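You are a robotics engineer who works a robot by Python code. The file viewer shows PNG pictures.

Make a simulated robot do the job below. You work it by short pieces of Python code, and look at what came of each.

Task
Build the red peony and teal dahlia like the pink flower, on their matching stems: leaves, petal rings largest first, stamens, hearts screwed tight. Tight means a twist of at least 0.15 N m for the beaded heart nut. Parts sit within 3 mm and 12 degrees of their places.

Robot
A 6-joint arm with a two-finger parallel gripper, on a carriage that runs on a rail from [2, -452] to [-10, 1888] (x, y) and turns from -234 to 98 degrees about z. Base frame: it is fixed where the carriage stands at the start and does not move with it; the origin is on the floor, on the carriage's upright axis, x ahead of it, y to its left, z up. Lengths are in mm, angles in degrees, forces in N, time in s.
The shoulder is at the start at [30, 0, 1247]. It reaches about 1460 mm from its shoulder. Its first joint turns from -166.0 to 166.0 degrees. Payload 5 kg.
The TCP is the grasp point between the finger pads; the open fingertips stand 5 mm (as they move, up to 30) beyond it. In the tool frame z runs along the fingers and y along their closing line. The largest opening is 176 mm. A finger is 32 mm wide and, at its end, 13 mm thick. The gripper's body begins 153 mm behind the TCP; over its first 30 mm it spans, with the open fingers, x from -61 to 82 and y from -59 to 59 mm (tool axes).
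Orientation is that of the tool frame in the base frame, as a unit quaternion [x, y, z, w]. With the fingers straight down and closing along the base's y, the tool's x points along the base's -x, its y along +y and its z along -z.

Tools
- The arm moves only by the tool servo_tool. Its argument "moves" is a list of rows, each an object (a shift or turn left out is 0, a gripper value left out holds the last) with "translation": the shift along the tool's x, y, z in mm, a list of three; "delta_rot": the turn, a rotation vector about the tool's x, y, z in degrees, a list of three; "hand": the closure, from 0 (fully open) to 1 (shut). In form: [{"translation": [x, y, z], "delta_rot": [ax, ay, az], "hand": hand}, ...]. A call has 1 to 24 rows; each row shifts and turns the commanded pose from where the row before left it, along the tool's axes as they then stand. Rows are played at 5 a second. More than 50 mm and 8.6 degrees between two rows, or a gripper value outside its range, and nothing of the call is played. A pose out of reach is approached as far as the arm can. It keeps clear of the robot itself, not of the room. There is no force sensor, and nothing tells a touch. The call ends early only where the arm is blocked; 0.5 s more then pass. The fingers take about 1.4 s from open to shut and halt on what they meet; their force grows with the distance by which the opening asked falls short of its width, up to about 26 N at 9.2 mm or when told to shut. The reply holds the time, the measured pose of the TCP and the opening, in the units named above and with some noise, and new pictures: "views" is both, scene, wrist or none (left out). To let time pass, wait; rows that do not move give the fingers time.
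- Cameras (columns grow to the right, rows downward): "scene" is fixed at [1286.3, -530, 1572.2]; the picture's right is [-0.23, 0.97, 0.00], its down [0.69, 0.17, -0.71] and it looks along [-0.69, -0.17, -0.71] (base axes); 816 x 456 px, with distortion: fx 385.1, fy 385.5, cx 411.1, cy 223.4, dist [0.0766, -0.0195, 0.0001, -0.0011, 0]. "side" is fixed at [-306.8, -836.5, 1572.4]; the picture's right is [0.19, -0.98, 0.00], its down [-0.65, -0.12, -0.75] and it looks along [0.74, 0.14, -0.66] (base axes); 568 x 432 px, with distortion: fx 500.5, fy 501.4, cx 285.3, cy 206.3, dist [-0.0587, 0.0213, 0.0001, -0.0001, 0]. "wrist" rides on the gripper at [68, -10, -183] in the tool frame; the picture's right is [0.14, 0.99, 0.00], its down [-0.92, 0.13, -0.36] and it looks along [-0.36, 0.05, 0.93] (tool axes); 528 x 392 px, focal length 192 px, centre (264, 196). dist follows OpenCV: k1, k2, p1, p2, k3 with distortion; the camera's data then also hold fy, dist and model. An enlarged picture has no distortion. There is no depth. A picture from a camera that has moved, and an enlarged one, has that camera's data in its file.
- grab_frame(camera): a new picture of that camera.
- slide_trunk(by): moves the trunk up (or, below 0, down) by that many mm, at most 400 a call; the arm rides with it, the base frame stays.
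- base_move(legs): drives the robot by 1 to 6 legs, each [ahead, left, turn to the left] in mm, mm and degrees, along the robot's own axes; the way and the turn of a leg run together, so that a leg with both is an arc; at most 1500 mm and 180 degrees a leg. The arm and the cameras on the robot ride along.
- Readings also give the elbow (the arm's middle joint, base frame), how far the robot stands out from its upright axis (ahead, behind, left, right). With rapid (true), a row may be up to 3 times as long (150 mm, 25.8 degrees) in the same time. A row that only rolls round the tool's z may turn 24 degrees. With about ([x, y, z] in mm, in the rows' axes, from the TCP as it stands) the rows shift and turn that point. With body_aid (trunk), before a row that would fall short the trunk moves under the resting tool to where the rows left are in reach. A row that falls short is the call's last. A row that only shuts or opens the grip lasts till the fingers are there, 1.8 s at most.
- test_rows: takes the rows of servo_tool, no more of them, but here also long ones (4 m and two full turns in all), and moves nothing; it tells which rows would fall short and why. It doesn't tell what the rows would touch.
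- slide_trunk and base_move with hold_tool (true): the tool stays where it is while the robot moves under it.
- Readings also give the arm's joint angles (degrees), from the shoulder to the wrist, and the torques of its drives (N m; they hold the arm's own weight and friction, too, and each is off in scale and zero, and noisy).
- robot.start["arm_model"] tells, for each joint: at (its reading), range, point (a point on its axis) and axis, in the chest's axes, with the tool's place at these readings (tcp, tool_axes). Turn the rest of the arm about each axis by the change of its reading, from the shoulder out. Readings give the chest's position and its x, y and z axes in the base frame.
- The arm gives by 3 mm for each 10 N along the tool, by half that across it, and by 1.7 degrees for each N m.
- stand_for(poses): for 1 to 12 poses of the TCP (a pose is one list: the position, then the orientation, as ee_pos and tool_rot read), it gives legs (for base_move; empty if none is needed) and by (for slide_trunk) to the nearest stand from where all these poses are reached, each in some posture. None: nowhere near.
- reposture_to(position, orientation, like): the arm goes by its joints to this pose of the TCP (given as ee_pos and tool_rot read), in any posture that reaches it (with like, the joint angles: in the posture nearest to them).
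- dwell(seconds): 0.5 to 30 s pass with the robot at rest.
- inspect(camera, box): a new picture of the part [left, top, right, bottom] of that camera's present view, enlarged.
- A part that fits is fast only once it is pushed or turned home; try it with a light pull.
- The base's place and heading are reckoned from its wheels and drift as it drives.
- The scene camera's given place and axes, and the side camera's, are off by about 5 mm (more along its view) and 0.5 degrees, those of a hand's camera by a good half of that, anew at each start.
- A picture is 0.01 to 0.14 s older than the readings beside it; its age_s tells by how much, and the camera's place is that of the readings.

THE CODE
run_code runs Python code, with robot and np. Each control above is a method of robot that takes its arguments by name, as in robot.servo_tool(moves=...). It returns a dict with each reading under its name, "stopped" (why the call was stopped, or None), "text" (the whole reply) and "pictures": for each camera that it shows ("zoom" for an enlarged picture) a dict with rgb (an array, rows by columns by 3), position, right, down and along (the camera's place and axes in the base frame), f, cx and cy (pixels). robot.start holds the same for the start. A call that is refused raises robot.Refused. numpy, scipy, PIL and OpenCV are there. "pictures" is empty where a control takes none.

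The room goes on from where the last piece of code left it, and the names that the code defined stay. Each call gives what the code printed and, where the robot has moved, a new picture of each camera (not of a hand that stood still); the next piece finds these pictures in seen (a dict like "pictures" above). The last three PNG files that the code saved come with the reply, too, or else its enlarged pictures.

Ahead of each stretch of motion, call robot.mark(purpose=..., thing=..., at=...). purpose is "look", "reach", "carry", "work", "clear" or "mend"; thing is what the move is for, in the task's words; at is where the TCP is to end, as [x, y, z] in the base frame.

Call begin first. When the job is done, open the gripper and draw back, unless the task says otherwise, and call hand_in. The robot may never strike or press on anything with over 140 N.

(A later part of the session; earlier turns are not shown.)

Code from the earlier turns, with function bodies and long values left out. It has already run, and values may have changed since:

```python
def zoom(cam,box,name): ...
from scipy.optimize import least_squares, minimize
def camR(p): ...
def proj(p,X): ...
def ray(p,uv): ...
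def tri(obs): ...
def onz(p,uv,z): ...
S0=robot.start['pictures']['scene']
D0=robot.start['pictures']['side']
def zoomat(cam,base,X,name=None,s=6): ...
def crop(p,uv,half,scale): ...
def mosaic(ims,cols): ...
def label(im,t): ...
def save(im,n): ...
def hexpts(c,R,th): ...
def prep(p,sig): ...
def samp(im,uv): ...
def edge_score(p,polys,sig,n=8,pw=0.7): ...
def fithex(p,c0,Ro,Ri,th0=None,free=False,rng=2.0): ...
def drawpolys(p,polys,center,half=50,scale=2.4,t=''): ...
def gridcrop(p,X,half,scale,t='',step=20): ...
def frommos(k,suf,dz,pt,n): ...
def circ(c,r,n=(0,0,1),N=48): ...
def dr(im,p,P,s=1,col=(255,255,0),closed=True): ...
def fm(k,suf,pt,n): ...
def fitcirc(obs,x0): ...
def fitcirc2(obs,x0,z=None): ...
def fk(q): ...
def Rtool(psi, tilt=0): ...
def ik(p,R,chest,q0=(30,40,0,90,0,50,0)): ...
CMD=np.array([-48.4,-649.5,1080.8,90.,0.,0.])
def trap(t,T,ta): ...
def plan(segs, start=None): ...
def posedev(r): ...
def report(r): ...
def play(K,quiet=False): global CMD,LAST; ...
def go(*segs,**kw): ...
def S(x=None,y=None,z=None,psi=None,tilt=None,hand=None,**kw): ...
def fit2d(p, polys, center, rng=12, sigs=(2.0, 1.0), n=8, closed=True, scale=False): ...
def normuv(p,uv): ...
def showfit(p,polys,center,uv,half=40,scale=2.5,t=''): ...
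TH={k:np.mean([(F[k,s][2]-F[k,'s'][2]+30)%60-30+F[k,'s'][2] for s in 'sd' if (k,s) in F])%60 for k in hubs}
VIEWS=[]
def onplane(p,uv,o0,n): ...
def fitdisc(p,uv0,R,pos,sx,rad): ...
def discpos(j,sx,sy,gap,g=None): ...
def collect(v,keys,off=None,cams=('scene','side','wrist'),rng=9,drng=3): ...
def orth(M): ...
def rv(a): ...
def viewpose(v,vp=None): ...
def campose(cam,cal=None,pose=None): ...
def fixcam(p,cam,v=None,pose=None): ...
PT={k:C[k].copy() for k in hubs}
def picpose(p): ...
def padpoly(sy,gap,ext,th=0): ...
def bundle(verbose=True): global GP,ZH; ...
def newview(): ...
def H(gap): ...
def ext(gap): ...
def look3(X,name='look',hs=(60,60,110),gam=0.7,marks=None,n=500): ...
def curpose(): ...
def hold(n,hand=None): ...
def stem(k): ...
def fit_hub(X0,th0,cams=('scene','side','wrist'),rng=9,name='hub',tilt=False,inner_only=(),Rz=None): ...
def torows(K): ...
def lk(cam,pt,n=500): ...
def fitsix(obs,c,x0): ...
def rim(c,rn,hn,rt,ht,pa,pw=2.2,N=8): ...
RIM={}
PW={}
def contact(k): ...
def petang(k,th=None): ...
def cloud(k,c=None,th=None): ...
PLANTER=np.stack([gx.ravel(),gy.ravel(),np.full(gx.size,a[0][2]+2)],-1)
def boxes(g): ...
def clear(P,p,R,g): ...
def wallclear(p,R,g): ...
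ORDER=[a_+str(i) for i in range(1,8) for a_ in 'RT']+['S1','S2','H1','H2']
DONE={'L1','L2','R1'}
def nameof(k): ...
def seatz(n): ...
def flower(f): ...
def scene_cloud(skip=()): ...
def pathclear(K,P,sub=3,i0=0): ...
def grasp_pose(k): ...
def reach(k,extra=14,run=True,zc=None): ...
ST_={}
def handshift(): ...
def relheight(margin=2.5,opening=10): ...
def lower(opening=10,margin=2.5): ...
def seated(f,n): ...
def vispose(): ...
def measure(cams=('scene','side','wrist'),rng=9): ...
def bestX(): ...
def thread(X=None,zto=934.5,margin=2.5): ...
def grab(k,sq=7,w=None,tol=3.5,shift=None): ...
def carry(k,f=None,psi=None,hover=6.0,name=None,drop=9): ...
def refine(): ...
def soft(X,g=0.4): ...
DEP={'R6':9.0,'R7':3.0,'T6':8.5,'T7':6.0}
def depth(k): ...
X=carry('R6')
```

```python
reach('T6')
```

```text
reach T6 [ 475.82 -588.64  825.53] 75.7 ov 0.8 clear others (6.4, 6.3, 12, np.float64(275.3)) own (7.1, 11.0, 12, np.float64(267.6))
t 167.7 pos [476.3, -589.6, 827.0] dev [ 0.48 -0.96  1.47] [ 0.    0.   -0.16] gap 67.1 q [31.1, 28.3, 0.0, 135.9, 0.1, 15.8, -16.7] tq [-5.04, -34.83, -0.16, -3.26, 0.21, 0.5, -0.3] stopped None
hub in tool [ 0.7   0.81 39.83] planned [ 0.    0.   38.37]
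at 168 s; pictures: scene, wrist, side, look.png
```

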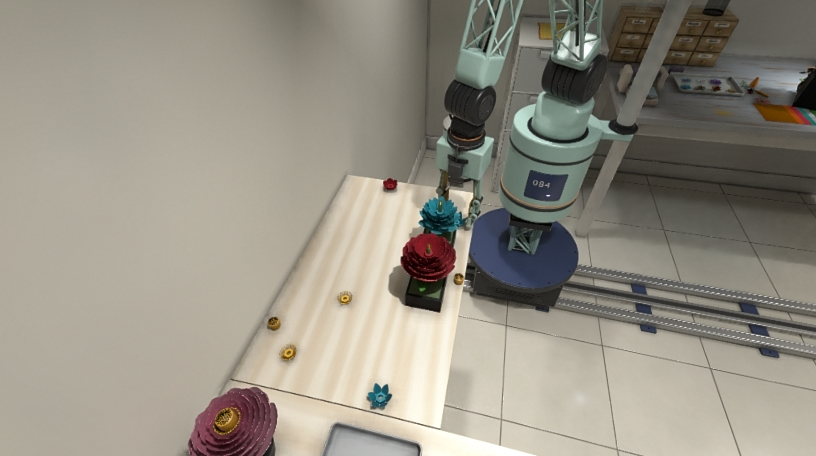

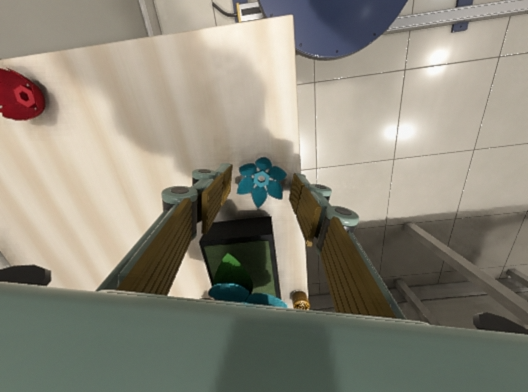

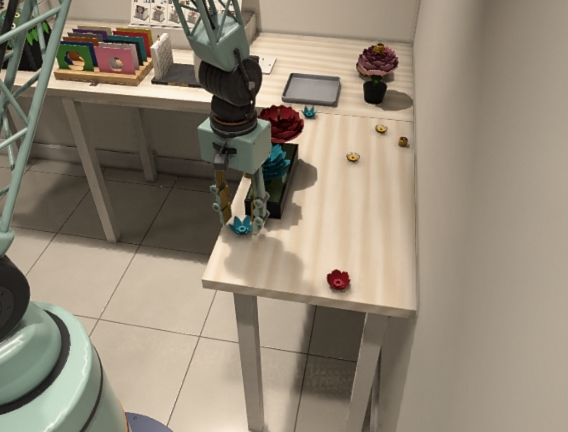

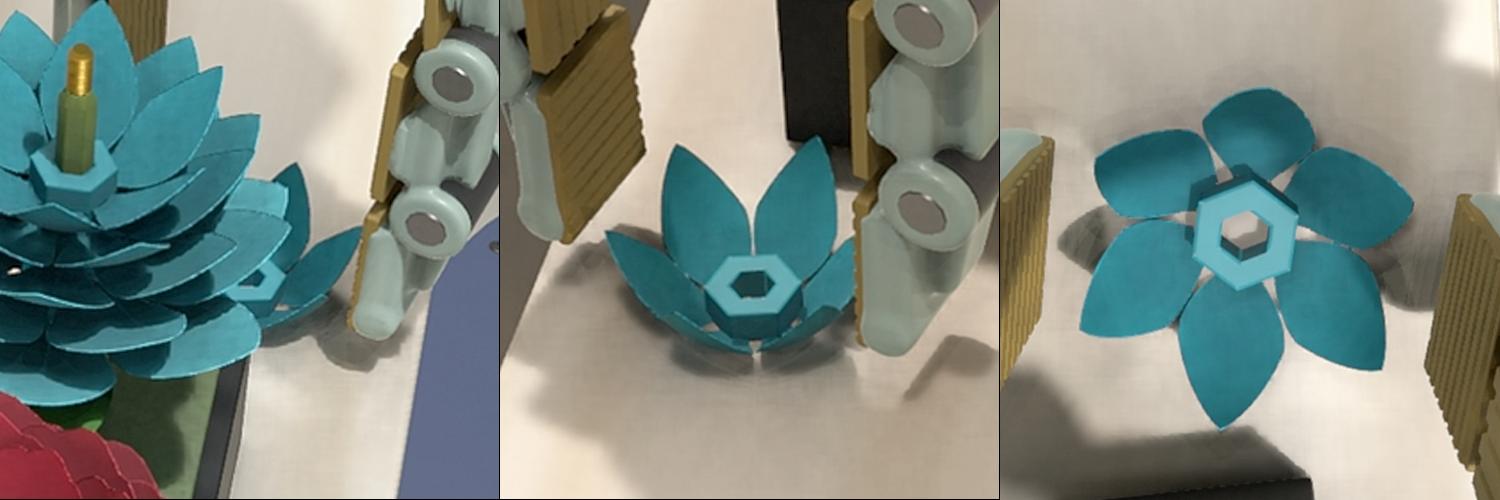

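```python
def leafcloud(f):
    s=stem(f); t=np.linspace(10,69,10); wv=18*np.sin(np.pi*((t-9)/60)**0.75)
    return np.array([[s[0]+sg*a,s[1]+sy*b,873] for sg in (-1,1) for sy in (-1,1) for a,b in zip(t,wv)])
def scene_cloud(skip=()):
    return np.vstack([cloud(j) for j in ORDER if j not in DONE and j not in skip]+[PLANTER,flower('R'),flower('T'),leafcloud('R'),leafcloud('T')])
grab('T6',shift=np.array([0,0,-0.8])); X=carry('T6')
```

```text
t 169.4 pos [475.6, -588.3, 825.8] dev [-0.22  0.34  1.07] [ 0.    0.   -0.16] gap 51.9 q [31.1, 28.4, 0.0, 136.0, 0.1, 15.6, -16.7] tq [-4.04, -35.45, 0.46, -4.59, 0.15, 0.09, -0.08] stopped None
expected width 52.8 got 51.9
carry T6 ov 0.7 part clear 13.0 hand clear (25.1, 0.0, 10, np.float64(266.0))
t 171.9 pos [580.1, -624.3, 1003.8] dev [-0.16 -0.29 -0.04] [ 0.    0.   -0.17] gap 51.9 q [29.0, 20.2, 0.0, 115.6, 0.0, 44.1, 0.1] tq [-3.84, -35.73, 0.71, -12.78, 0.32, 0.21, -0.18] stopped None
visual pose - reading [ 0.04 -0.04  0.32 -0.09 -0.02  0.02] inliers 8 of 10
   scene xy at z0 [ 580.67 -624.09] ang 31.8 scale 0.99 [] score 1.92
   side xy at z0 [ 578.94 -624.51] ang 31.4 scale 1.003 [] score 1.39
   wrist xy at z0 [ 579.91 -624.27] ang 31.8 scale 1.009 [ 3.42 -0.55] score 1.08
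  hub [ 580.05 -624.25  966.02] res [0.08 0.08] in tool [ 0.17  0.07 38.1 ]
['scene', 'side'] [0.04 0.04] offset to stem [-0.35 -0.23 13.61] angle 0.8
at 172 s; pictures: scene, wrist, side, col.png, hub.png
```

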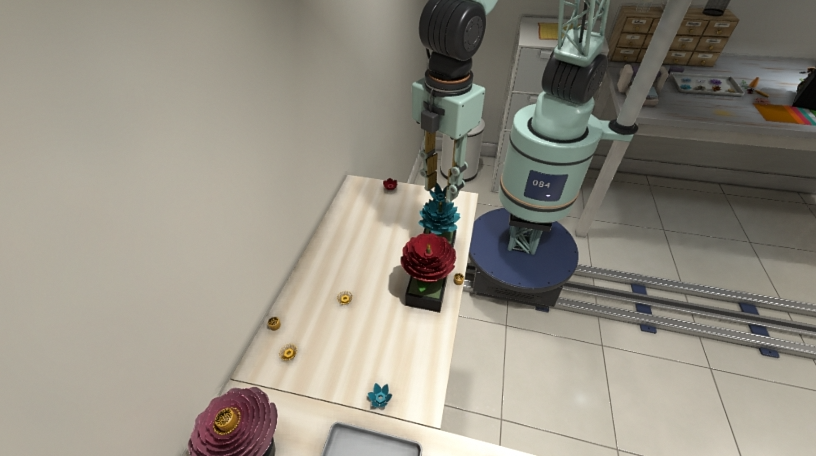

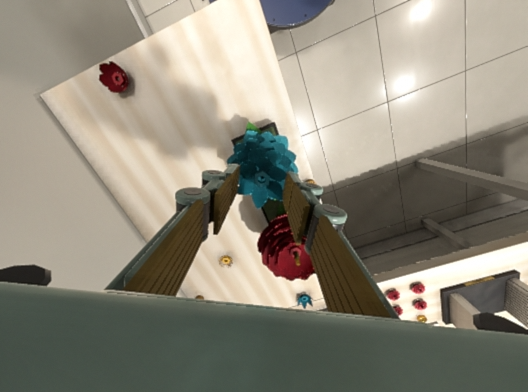

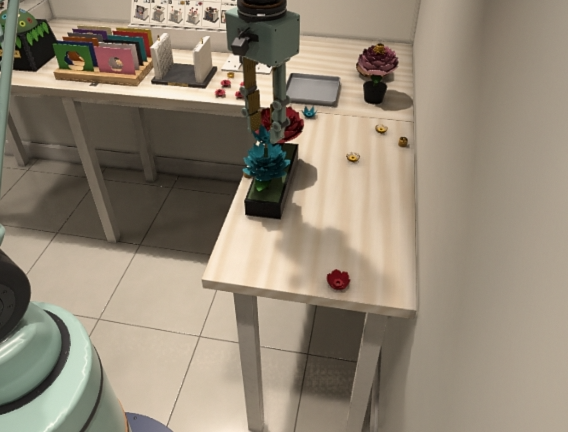

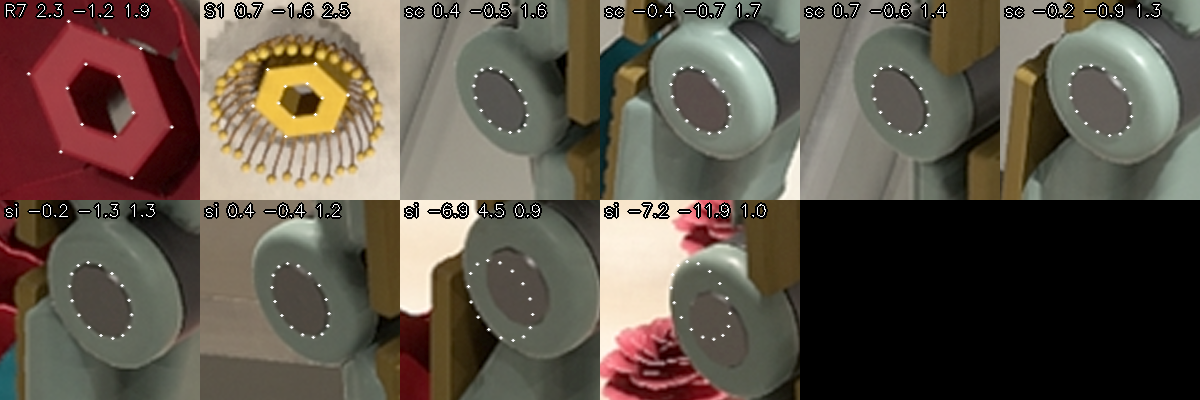

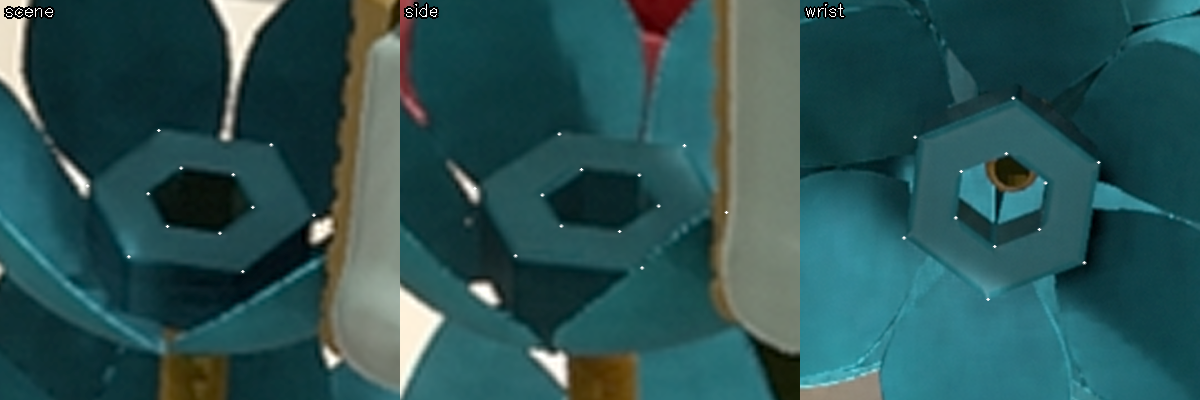

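```python
thread(soft(X,0.4)); lower()
```

```text
correct [0.14 0.09] -0.770022272935055
t 173.8 pos [580.1, -623.4, 971.3] dev [-0.3   0.52  0.83] [ 0.05 -0.25 -0.17] gap 51.9 q [29.1, 22.3, 0.0, 117.5, 0.2, 40.0, -0.2] tq [-3.84, -35.91, 0.31, -10.87, -0.26, 0.44, -0.05] stopped None
shift in hand [ 0.26 -0.26] 1.23
let go 7.5 mm above its seat
t 174.5 pos [580.1, -623.6, 971.3] dev [-0.3   0.32  0.83] [-0.06 -0.22 -0.17] gap 62.6 q [29.1, 22.3, 0.0, 117.4, 0.2, 40.1, -0.1] tq [-3.15, -36.96, -0.06, -12.12, 0.27, 0.26, -0.23] stopped None
   scene hub top above its seat -0.75 score 1.19
   side hub top above its seat 0.25 score 1.0
at 175 s; pictures: scene, wrist, side, hand.png, seat.png
```

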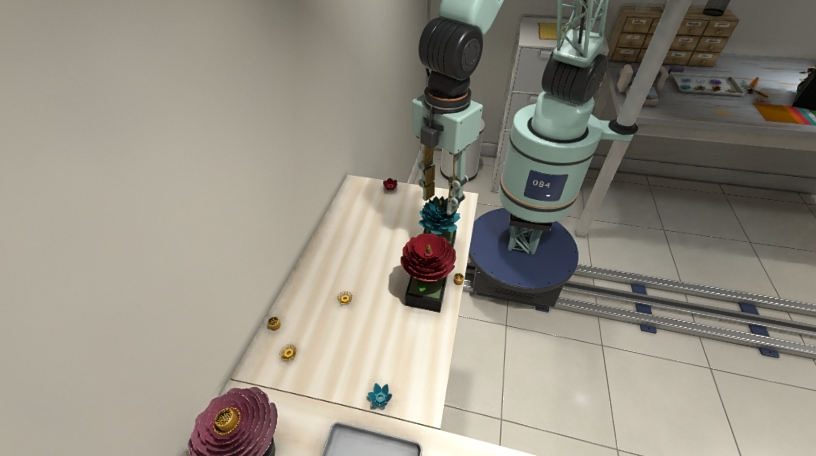

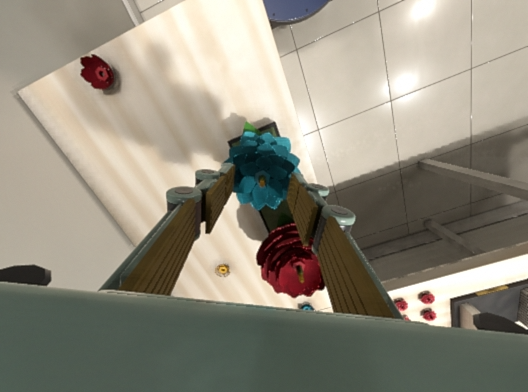

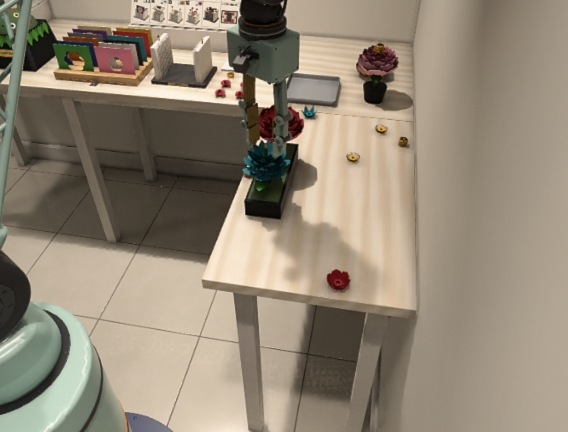

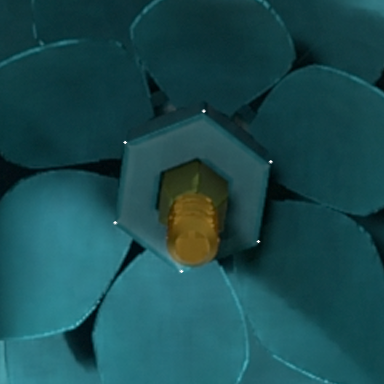

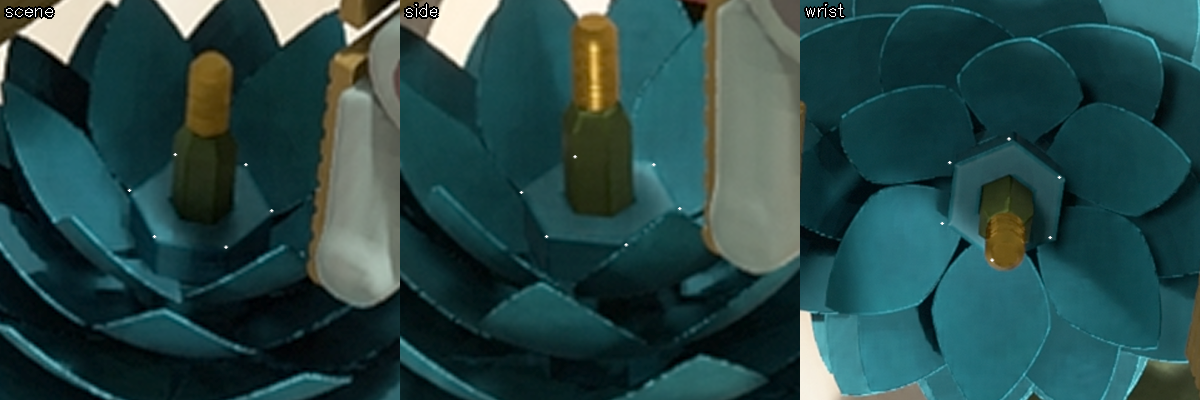

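```python
DEP['R7']=3.5; reach('R7')
```

```text
reach R7 [ 360.84 -818.34  820.5 ] 109.4 ov 0.9 clear others (12.8, 3.0, 13, np.float64(71.7)) own (7.0, 12.3, 13, np.float64(71.7))
t 177.5 pos [361.8, -818.6, 818.6] dev [ 0.96 -0.26 -1.9 ] [ 0.36 -0.06 -0.26] gap 62.6 q [56.7, 32.3, 0.0, 126.2, 0.8, 21.6, -76.5] tq [-4.55, -40.72, -1.19, -6.49, 0.3, -0.05, -0.35] stopped None
hub in tool [ 0.91  0.38 31.42] planned [ 0.    0.   33.32]
at 177 s; pictures: scene, wrist, side, look.png
```

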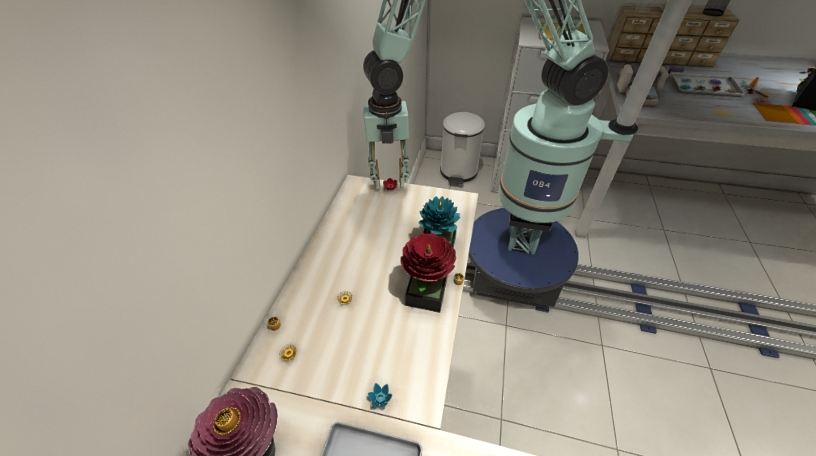

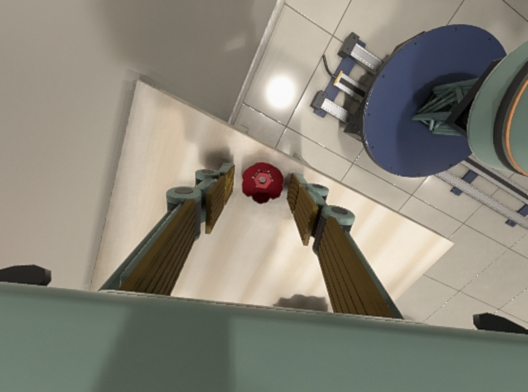

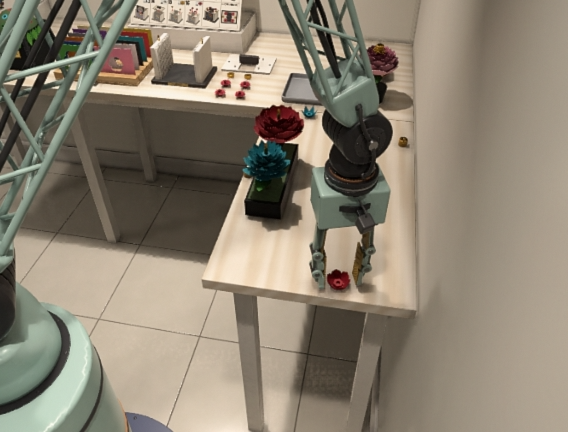

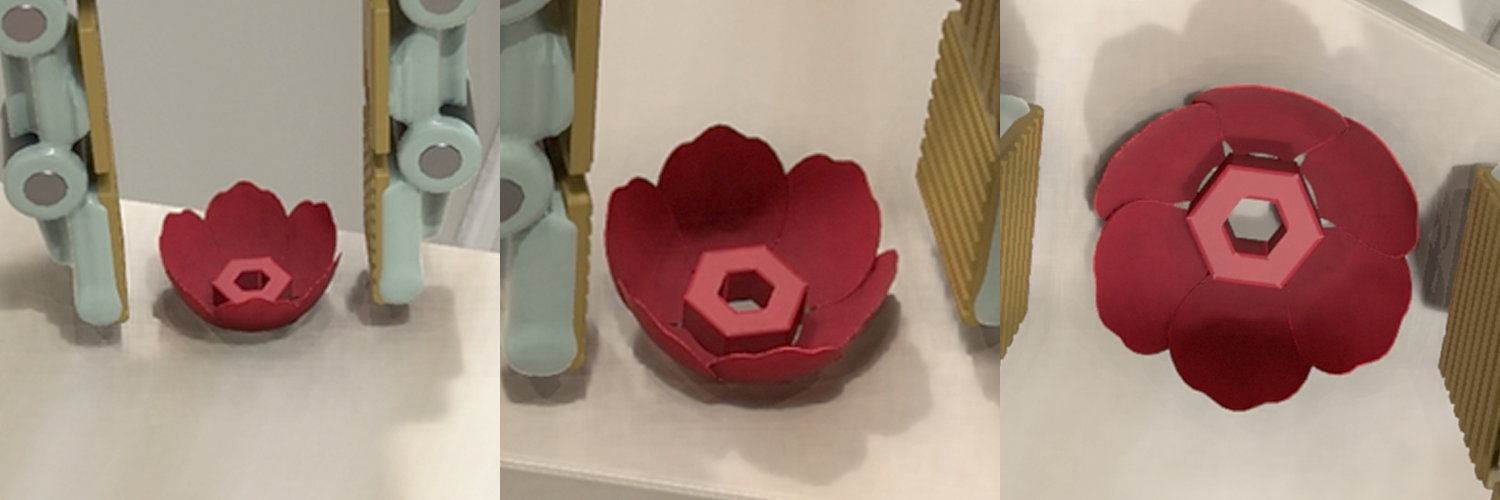

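```python
vispose(); R,pos=curpose(); ht=R.T@(PT['R7']-pos); print(ht, 'fingertips above hub top',ht[2]-ext(46))
dz=float(np.clip(3.5-(ht[2]-ext(46)),0,2))*0.7
CMD[2]-=dz
grab('R7',shift=np.array([0,0,dz])); X=carry('R7')
```

```text
visual pose - reading [ 0.29 -0.49  1.14 -0.05 -0.02  0.04] inliers 9 of 9
[ 1.03  0.96 32.57] fingertips above hub top 2.7522126246052494
t 179.8 pos [360.7, -819.5, 820.7] dev [-0.14 -1.16  0.2 ] [-0.19 -0.26 -0.26] gap 45.7 q [56.6, 32.2, 0.0, 126.5, 0.5, 21.2, -76.2] tq [-5.87, -41.07, -2.06, -6.62, 0.2, 0.27, -0.4] stopped None
expected width 46.5 got 45.7
carry R7 ov 1.0 part clear 13.0 hand clear (25.5, 19.0, 19, np.float64(71.7))
t 184.0 pos [726.6, -623.5, 999.4] dev [ 0.36 -0.49 -0.2 ] [-0.11 -0.12  0.16] gap 45.7 q [23.5, 29.7, 0.0, 99.0, -0.1, 51.2, -24.7] tq [-4.02, -46.43, -0.83, -13.85, 0.42, 0.21, -0.19] stopped None
visual pose - reading [-0.8   0.18 -0.5   0.   -0.01  0.04] inliers 7 of 11
   scene xy at z0 [ 724.44 -622.88] ang 30.9 scale 1.005 [] score 1.86
   side xy at z0 [ 730.95 -620.13] ang 35.0 scale 0.415 [] score 1.3
   wrist xy at z0 [ 724.91 -623.25] ang 29.2 scale 1.007 [ 1.32 -1.06] score 1.57
  hub [ 724.77 -623.05  965.91] res [0.22 0.22] in tool [ 1.09  0.36 32.99]
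['scene', 'wrist'] [0.22 0.22] offset to stem [-1.47 -0.04 13.64] angle -1.8
at 184 s; pictures: scene, wrist, side, col.png, hub.png
```

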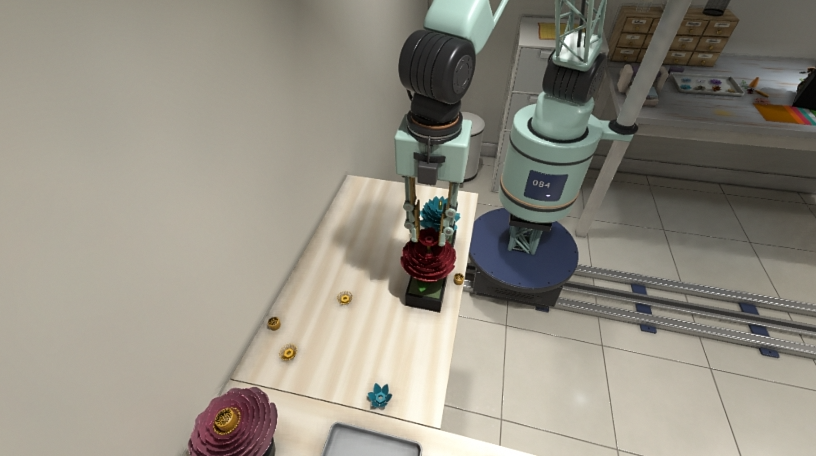

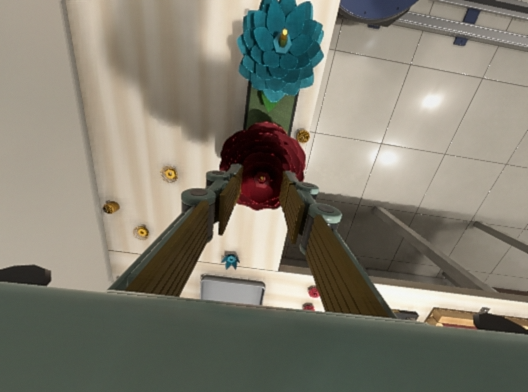

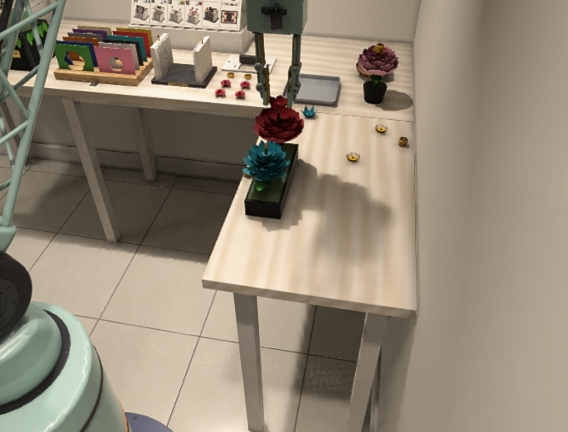

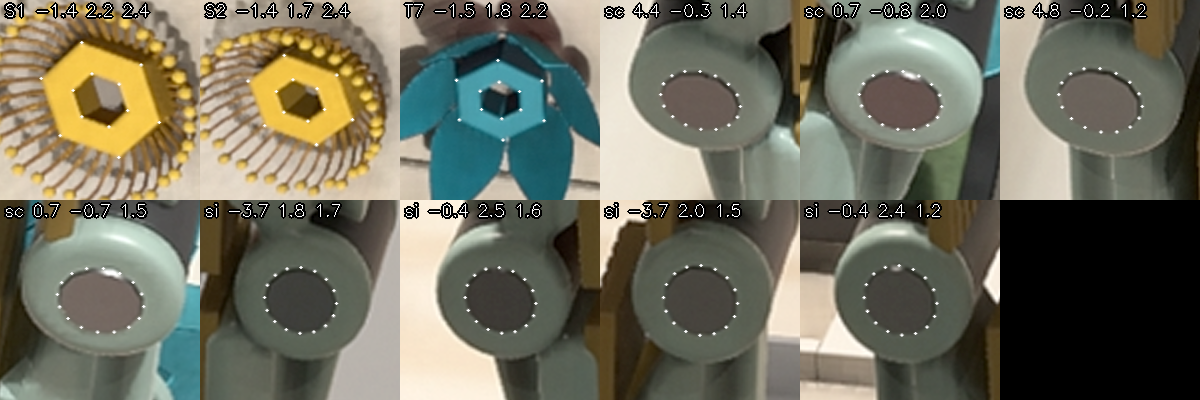

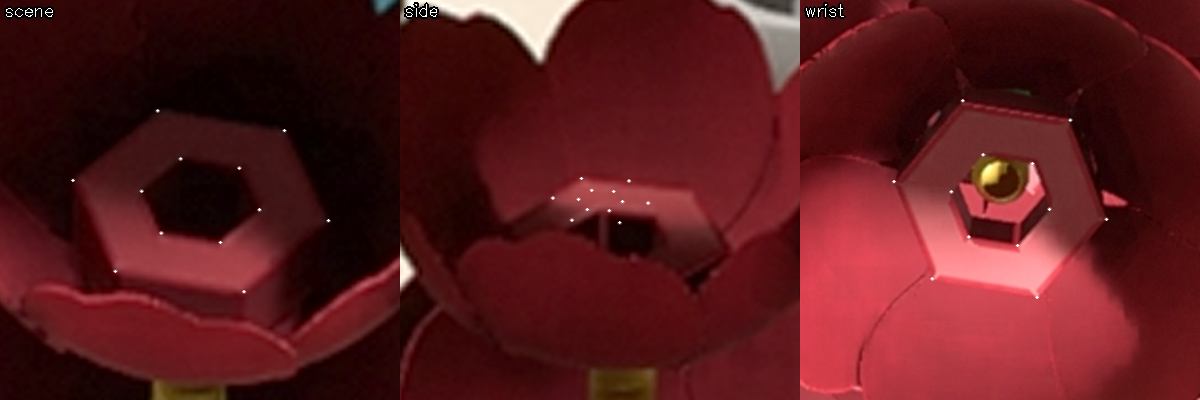

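```python
ST_['ang']=-1.1; thread(soft(X,0.7),margin=1.2); lower(margin=1.2,opening=8)
```

```text
correct [1.03 0.03] 1.1
t 185.4 pos [726.2, -623.0, 974.9] dev [-1.07 -0.02 -0.79] [-0.11 -0.   -0.14] gap 45.7 q [23.5, 31.0, 0.0, 99.9, -0.1, 48.9, -25.6] tq [-3.49, -47.66, -0.39, -15.25, 0.03, 0.04, 0.02] stopped None
shift in hand [ 0.21 -0.26] 1.35
let go 9.0 mm above its seat
t 186.1 pos [726.2, -623.2, 974.9] dev [-1.07 -0.22 -0.79] [ 0.    0.   -0.14] gap 54.3 q [23.5, 31.0, 0.0, 99.8, 0.0, 49.1, -25.6] tq [-5.13, -46.67, -1.16, -15.1, 0.14, 0.03, -0.22] stopped None
   scene hub top above its seat -0.75 score 1.29
   side hub top above its seat 0.75 score 0.9
at 186 s; pictures: scene, wrist, side, hand.png, seat.png
```

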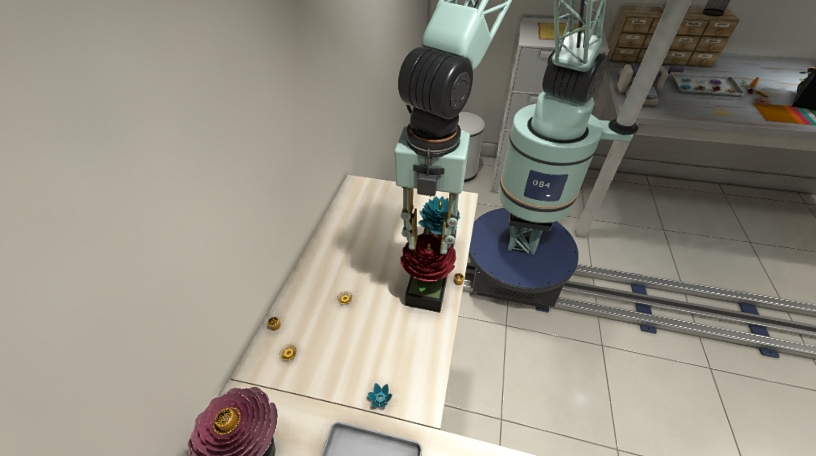

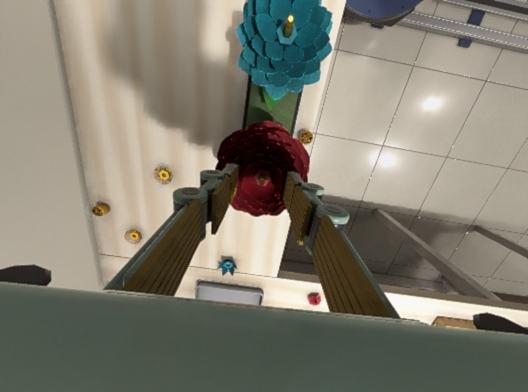

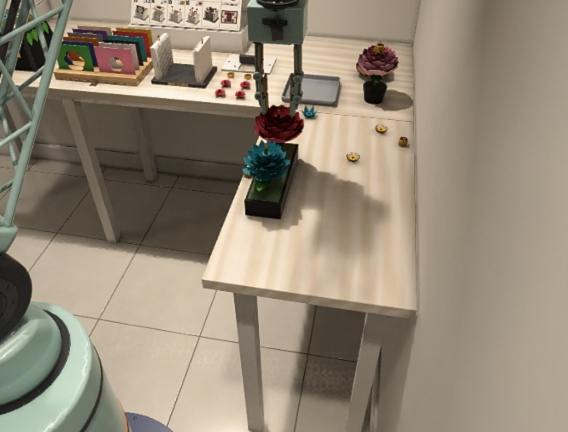

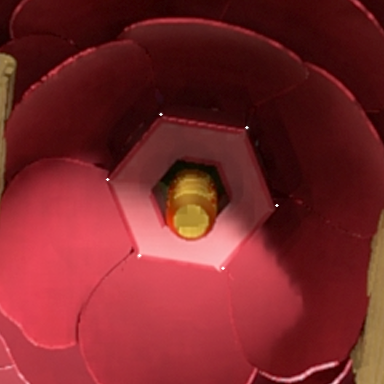

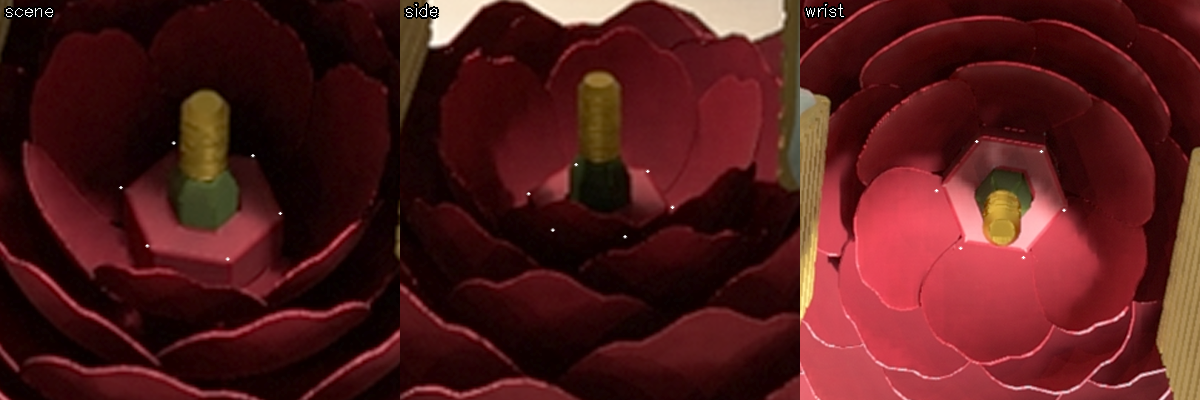

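```python
k='T7'
ps=[fixcam(zoomat('scene',fixcam(S0,'scene'),PT[k]),'scene'),fixcam(zoomat('side',fixcam(D0,'side'),PT[k]),'side')]
obs=[]
for p in ps:
    polys=[hexpts(PT[k],10.4,TH[k]),hexpts(PT[k],4.8,TH[k])]; uv,s,x=fit2d(p,polys,PT[k],rng=6); print(x,s); obs.append((p,uv))
print(tri(obs),PT[k], onz(ps[0],obs[0][1],ZH))
f=lambda x,sig: -sum(edge_score(p,[rim(PT[k],x[0],x[1],x[2],x[3],petang(k),pw=x[4],N=10)],sig,n=2) for p in ps)
best=min((f((a,h,rt,ht,1.05),1.6),a,h,rt,ht,1.05) for a in np.arange(15,21,1.5) for h in np.arange(-4,3,2.) for rt in np.arange(22,27,1.) for ht in np.arange(9,18,1.5))
o=minimize(f,best[1:],args=(1.1,),method='Nelder-Mead'); print(o.x); RIM[k]=tuple(o.x[:4]); PW[k]=o.x[4]; print(contact(k))
ims=[showfit(p,[rim(PT[k],*RIM[k],petang(k),pw=PW[k],N=14)],PT[k]+[0,0,5],proj(p,PT[k]+[0,0,5]),90,2.5,k) for p in ps]
for k in ('S1','S2'):
    for cam,base in (('scene',S0),('side',D0)):
        p=fixcam(zoomat(cam,fixcam(base,cam),PT[k]),cam); ims.append(showfit(p,[circ(PT[k]+[0,0,5.2],17.9,N=36)],PT[k],proj(p,PT[k]),60,3.75,k))
save(mosaic(ims,3),'rims')
```

```text
[-0.01 -0.03] 2.1520233154296875
[ 0.31 -0.  ] 2.598914384841919
(array([ 995.74, -660.43,  787.17]), [0.07634806808544264, 0.07634806808552216]) [ 995.74 -660.35  787.17] [ 995.73 -660.36  787.17]
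[17.63  0.   24.28 13.51  1.02]
(np.float64(42.144028933077045), np.float64(12.435678591231811), np.float64(10.96939642002968))
at 186 s; pictures: rims.png
```

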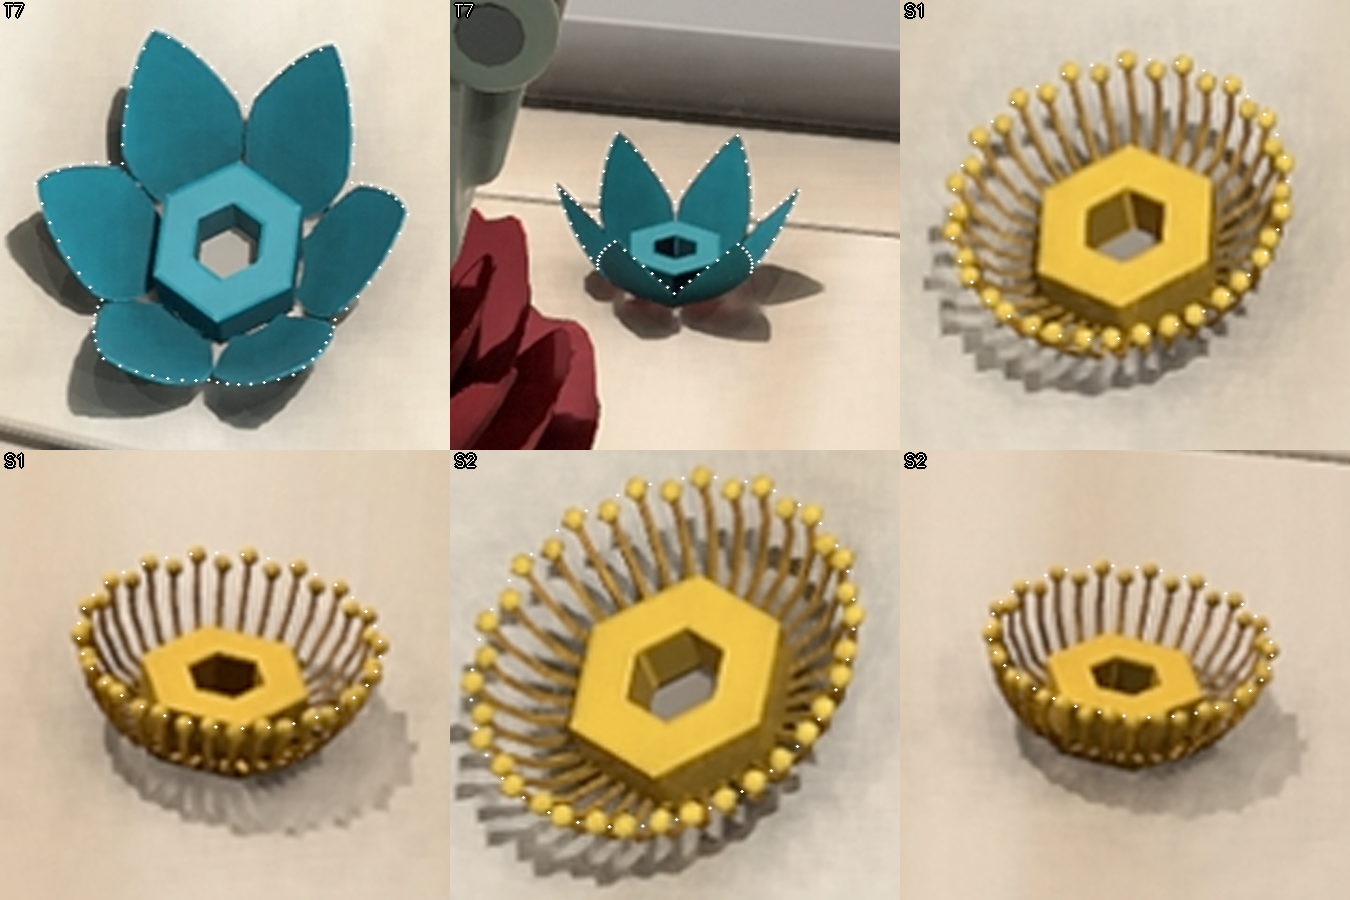

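```python
DEP['T7']=5.0; CMD[0]-=0.3; reach('T7')
```

```text
reach T7 [ 995.74 -660.35  821.9 ] 68.6 ov 0.9 clear others (24.1, 3.0, 12, np.float64(229.6)) own (7.0, 11.3, 12, np.float64(229.6))
t 189.0 pos [996.0, -661.0, 821.2] dev [ 0.26 -0.65 -0.7 ] [ 0.23 -0.04  0.04] gap 56.0 q [19.5, 60.1, 0.0, 57.7, 0.2, 62.2, 1.8] tq [-4.56, -72.32, -0.65, -16.44, 0.12, 0.08, -0.22] stopped None
hub in tool [ 0.45  0.37 34.03] planned [ 0.    0.   34.73]
at 189 s; pictures: scene, wrist, side, look.png
```

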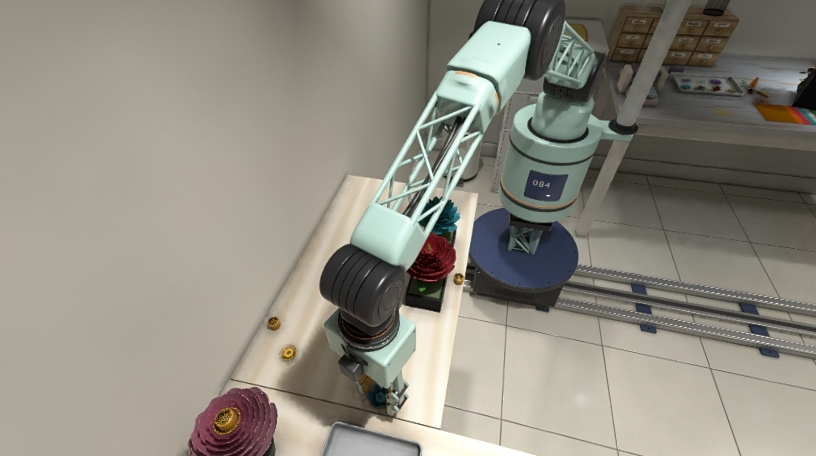

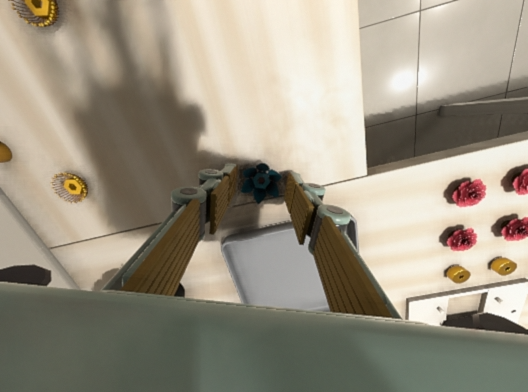

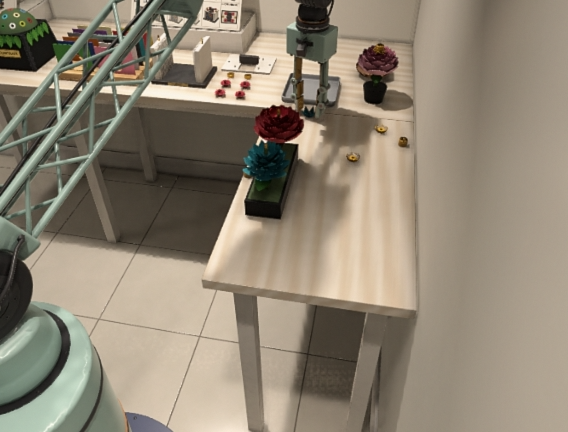

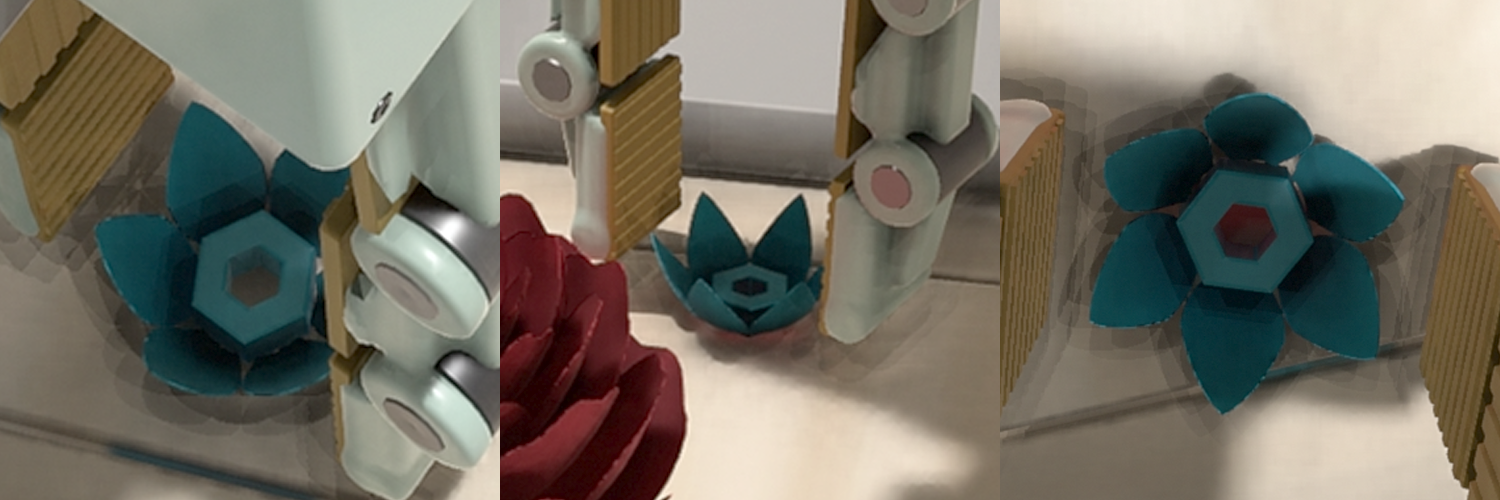

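```python
grab('T7'); X=carry('T7')
```

```text
t 190.5 pos [995.9, -661.0, 821.5] dev [ 0.16 -0.65 -0.4 ] [ 0.23 -0.04  0.04] gap 41.7 q [19.5, 60.1, 0.0, 57.7, 0.2, 62.2, 1.8] tq [-3.88, -70.66, -1.56, -17.31, 0.37, 0.05, -0.18] stopped None
expected width 42.1 got 41.7
carry T7 ov 1.0 part clear 13.0 hand clear (28.3, 19.0, 19, np.float64(229.6))
t 194.6 pos [580.1, -624.9, 1001.5] dev [-0.16 -0.89  0.5 ] [ 0.23  0.   -0.07] gap 41.7 q [29.1, 20.5, 0.0, 115.5, 0.2, 44.1, -30.3] tq [-4.78, -34.76, -2.59, -14.41, 0.14, 0.37, -0.16] stopped None
visual pose - reading [ 1.19  0.11  0.33  0.27 -0.41  0.91] inliers 4 of 9
   scene xy at z0 [ 580.37 -625.11] ang 30.4 scale 1.003 [] score 2.13
   side xy at z0 [ 581.11 -624.93] ang 30.9 scale 0.986 [] score 2.38
   wrist xy at z0 [ 581.91 -624.44] ang 31.5 scale 0.998 [ 1.12 -1.21] score 1.89
  hub [ 581.6  -624.71  968.19] res [0.22 0.22] in tool [-0.06 -0.22 33.64]
['scene', 'side', 'wrist'] [0.37 0.48 0.55] offset to stem [ 1.06 -0.79 15.24] angle 0.5
at 195 s; pictures: scene, wrist, side, col.png, hub.png
```

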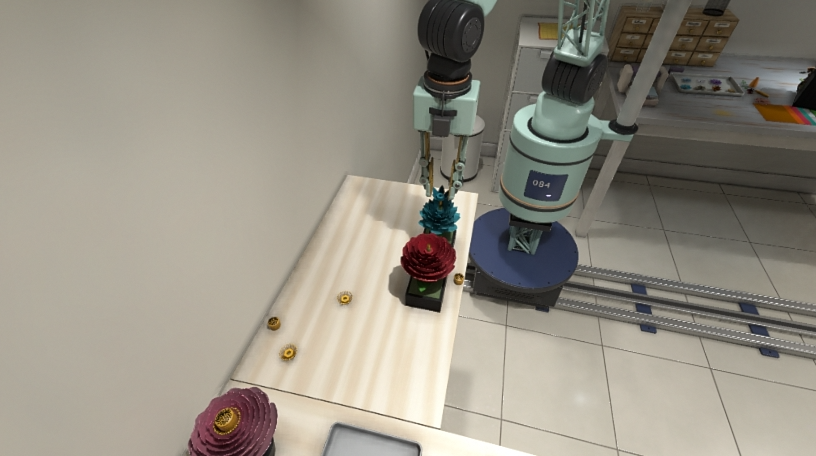

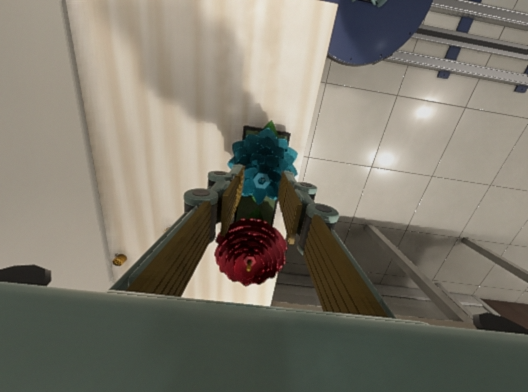

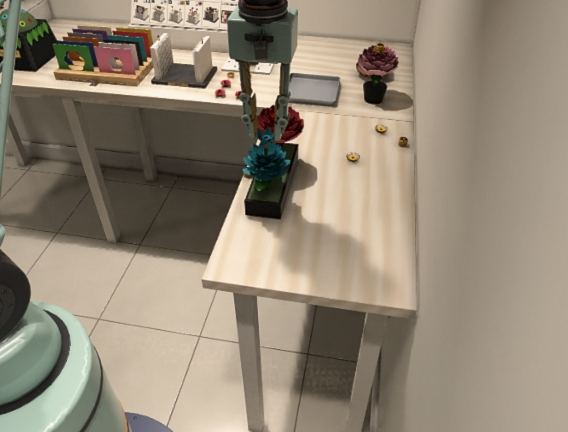

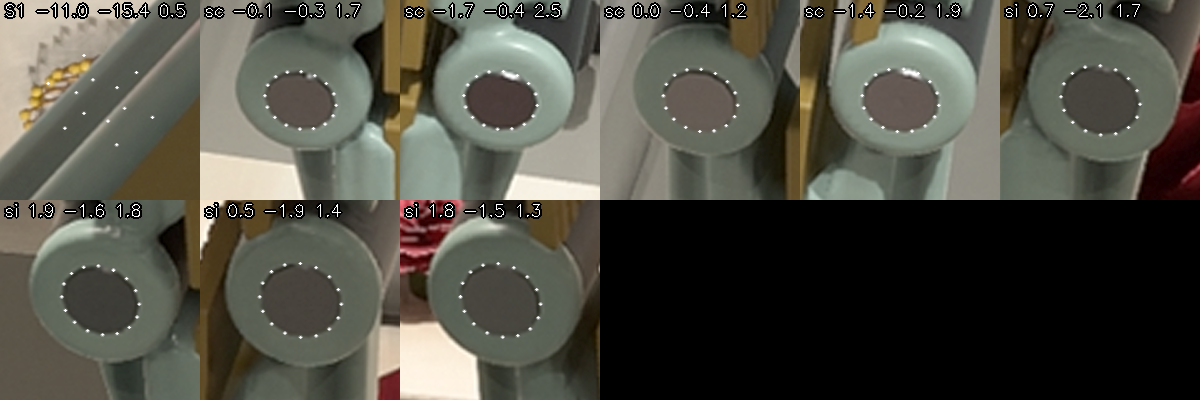

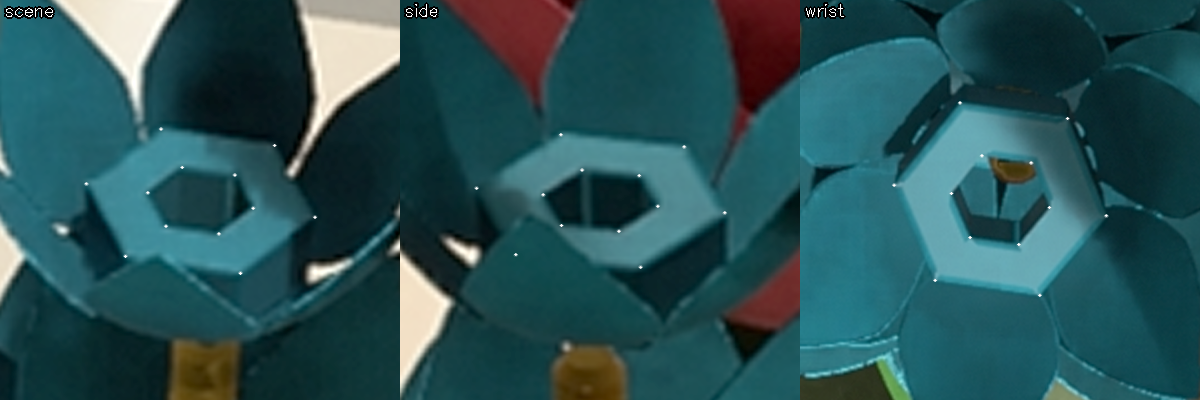

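```python
_fit2d=fit2d
def collect(v,keys,off=None,cams=('scene','side','wrist'),rng=9,drng=3):
    V=VIEWS[v]; Wb=robot.grab_frame(camera='wrist')['pictures']['wrist']; ims=[]; out=[]; gout=[]
    for k in keys:
        c=PT[k]; p=fixcam(zoomat('wrist',fixcam(Wb,'wrist',v),c),'wrist',v); polys=[hexpts(c,10.4,TH[k]),hexpts(c,4.8,TH[k])]
        uv,s,x=fit2d(p,polys,c,rng=rng)
        if s>1.35: out.append(('wrist',v,k,normuv(p,uv),0.6/p['f']))
    R,pos=viewpose(v)
    for cam,base,sx in (('scene',S0,-1),('side',D0,1)):
        if cam not in cams: continue
        if (np.array(base['position'])-pos)@R[:,0]*sx<0: sx=-sx
        p=fixcam(zoomat(cam,fixcam(base,cam),pos+R@[sx*18,0,-35]),cam)
        for j in (0,1):
            for sy in (-1,1):
                X=pos+R@discpos(j,sx,sy,V['gap']+0.6); polys=[circ(X,5.55,R[:,0],N=16)]
                uv,s,x=fit2d(p,polys,X,rng=4.5,sigs=(1.5,0.8),n=2)
                if s>1.15: gout.append((cam,v,j,sx,sy,normuv(p,uv),0.8/p['f']))
    return out,gout
out=ST_['out']; X,e=tri([(out[c][0],out[c][1]) for c in ('scene','side')]); print(X-stem('T'),e); ST_['ang']=-0.3
thread(soft(X,0.6),margin=1.5); lower(margin=1.5,opening=8)
```

```text
[ 0.43 -1.03 15.12] [0.015782466234663124, 0.01578246623455225]
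correct [-0.26  0.62] 0.3
t 196.2 pos [580.6, -623.5, 975.7] dev [ 0.6  -0.11  1.08] [ 0.23  0.   -0.07] gap 41.7 q [29.0, 22.1, 0.0, 117.0, 0.3, 41.0, -30.2] tq [-4.25, -36.65, 0.4, -13.04, -0.06, -0.18, -0.21] stopped None
shift in hand [ 0.07 -0.07] 1.56
let go 8.0 mm above its seat
t 197.2 pos [580.7, -623.6, 975.7] dev [ 0.7  -0.21  1.08] [ 0.23  0.   -0.07] gap 50.1 q [29.0, 22.1, 0.0, 117.0, 0.2, 41.0, -30.2] tq [-4.15, -37.33, -2.37, -11.24, 0.18, 0.05, -0.29] stopped None
   scene hub top above its seat -0.75 score 1.51
   side hub top above its seat 0.5 score 1.67
at 197 s; pictures: scene, wrist, side, hand.png, seat.png
```

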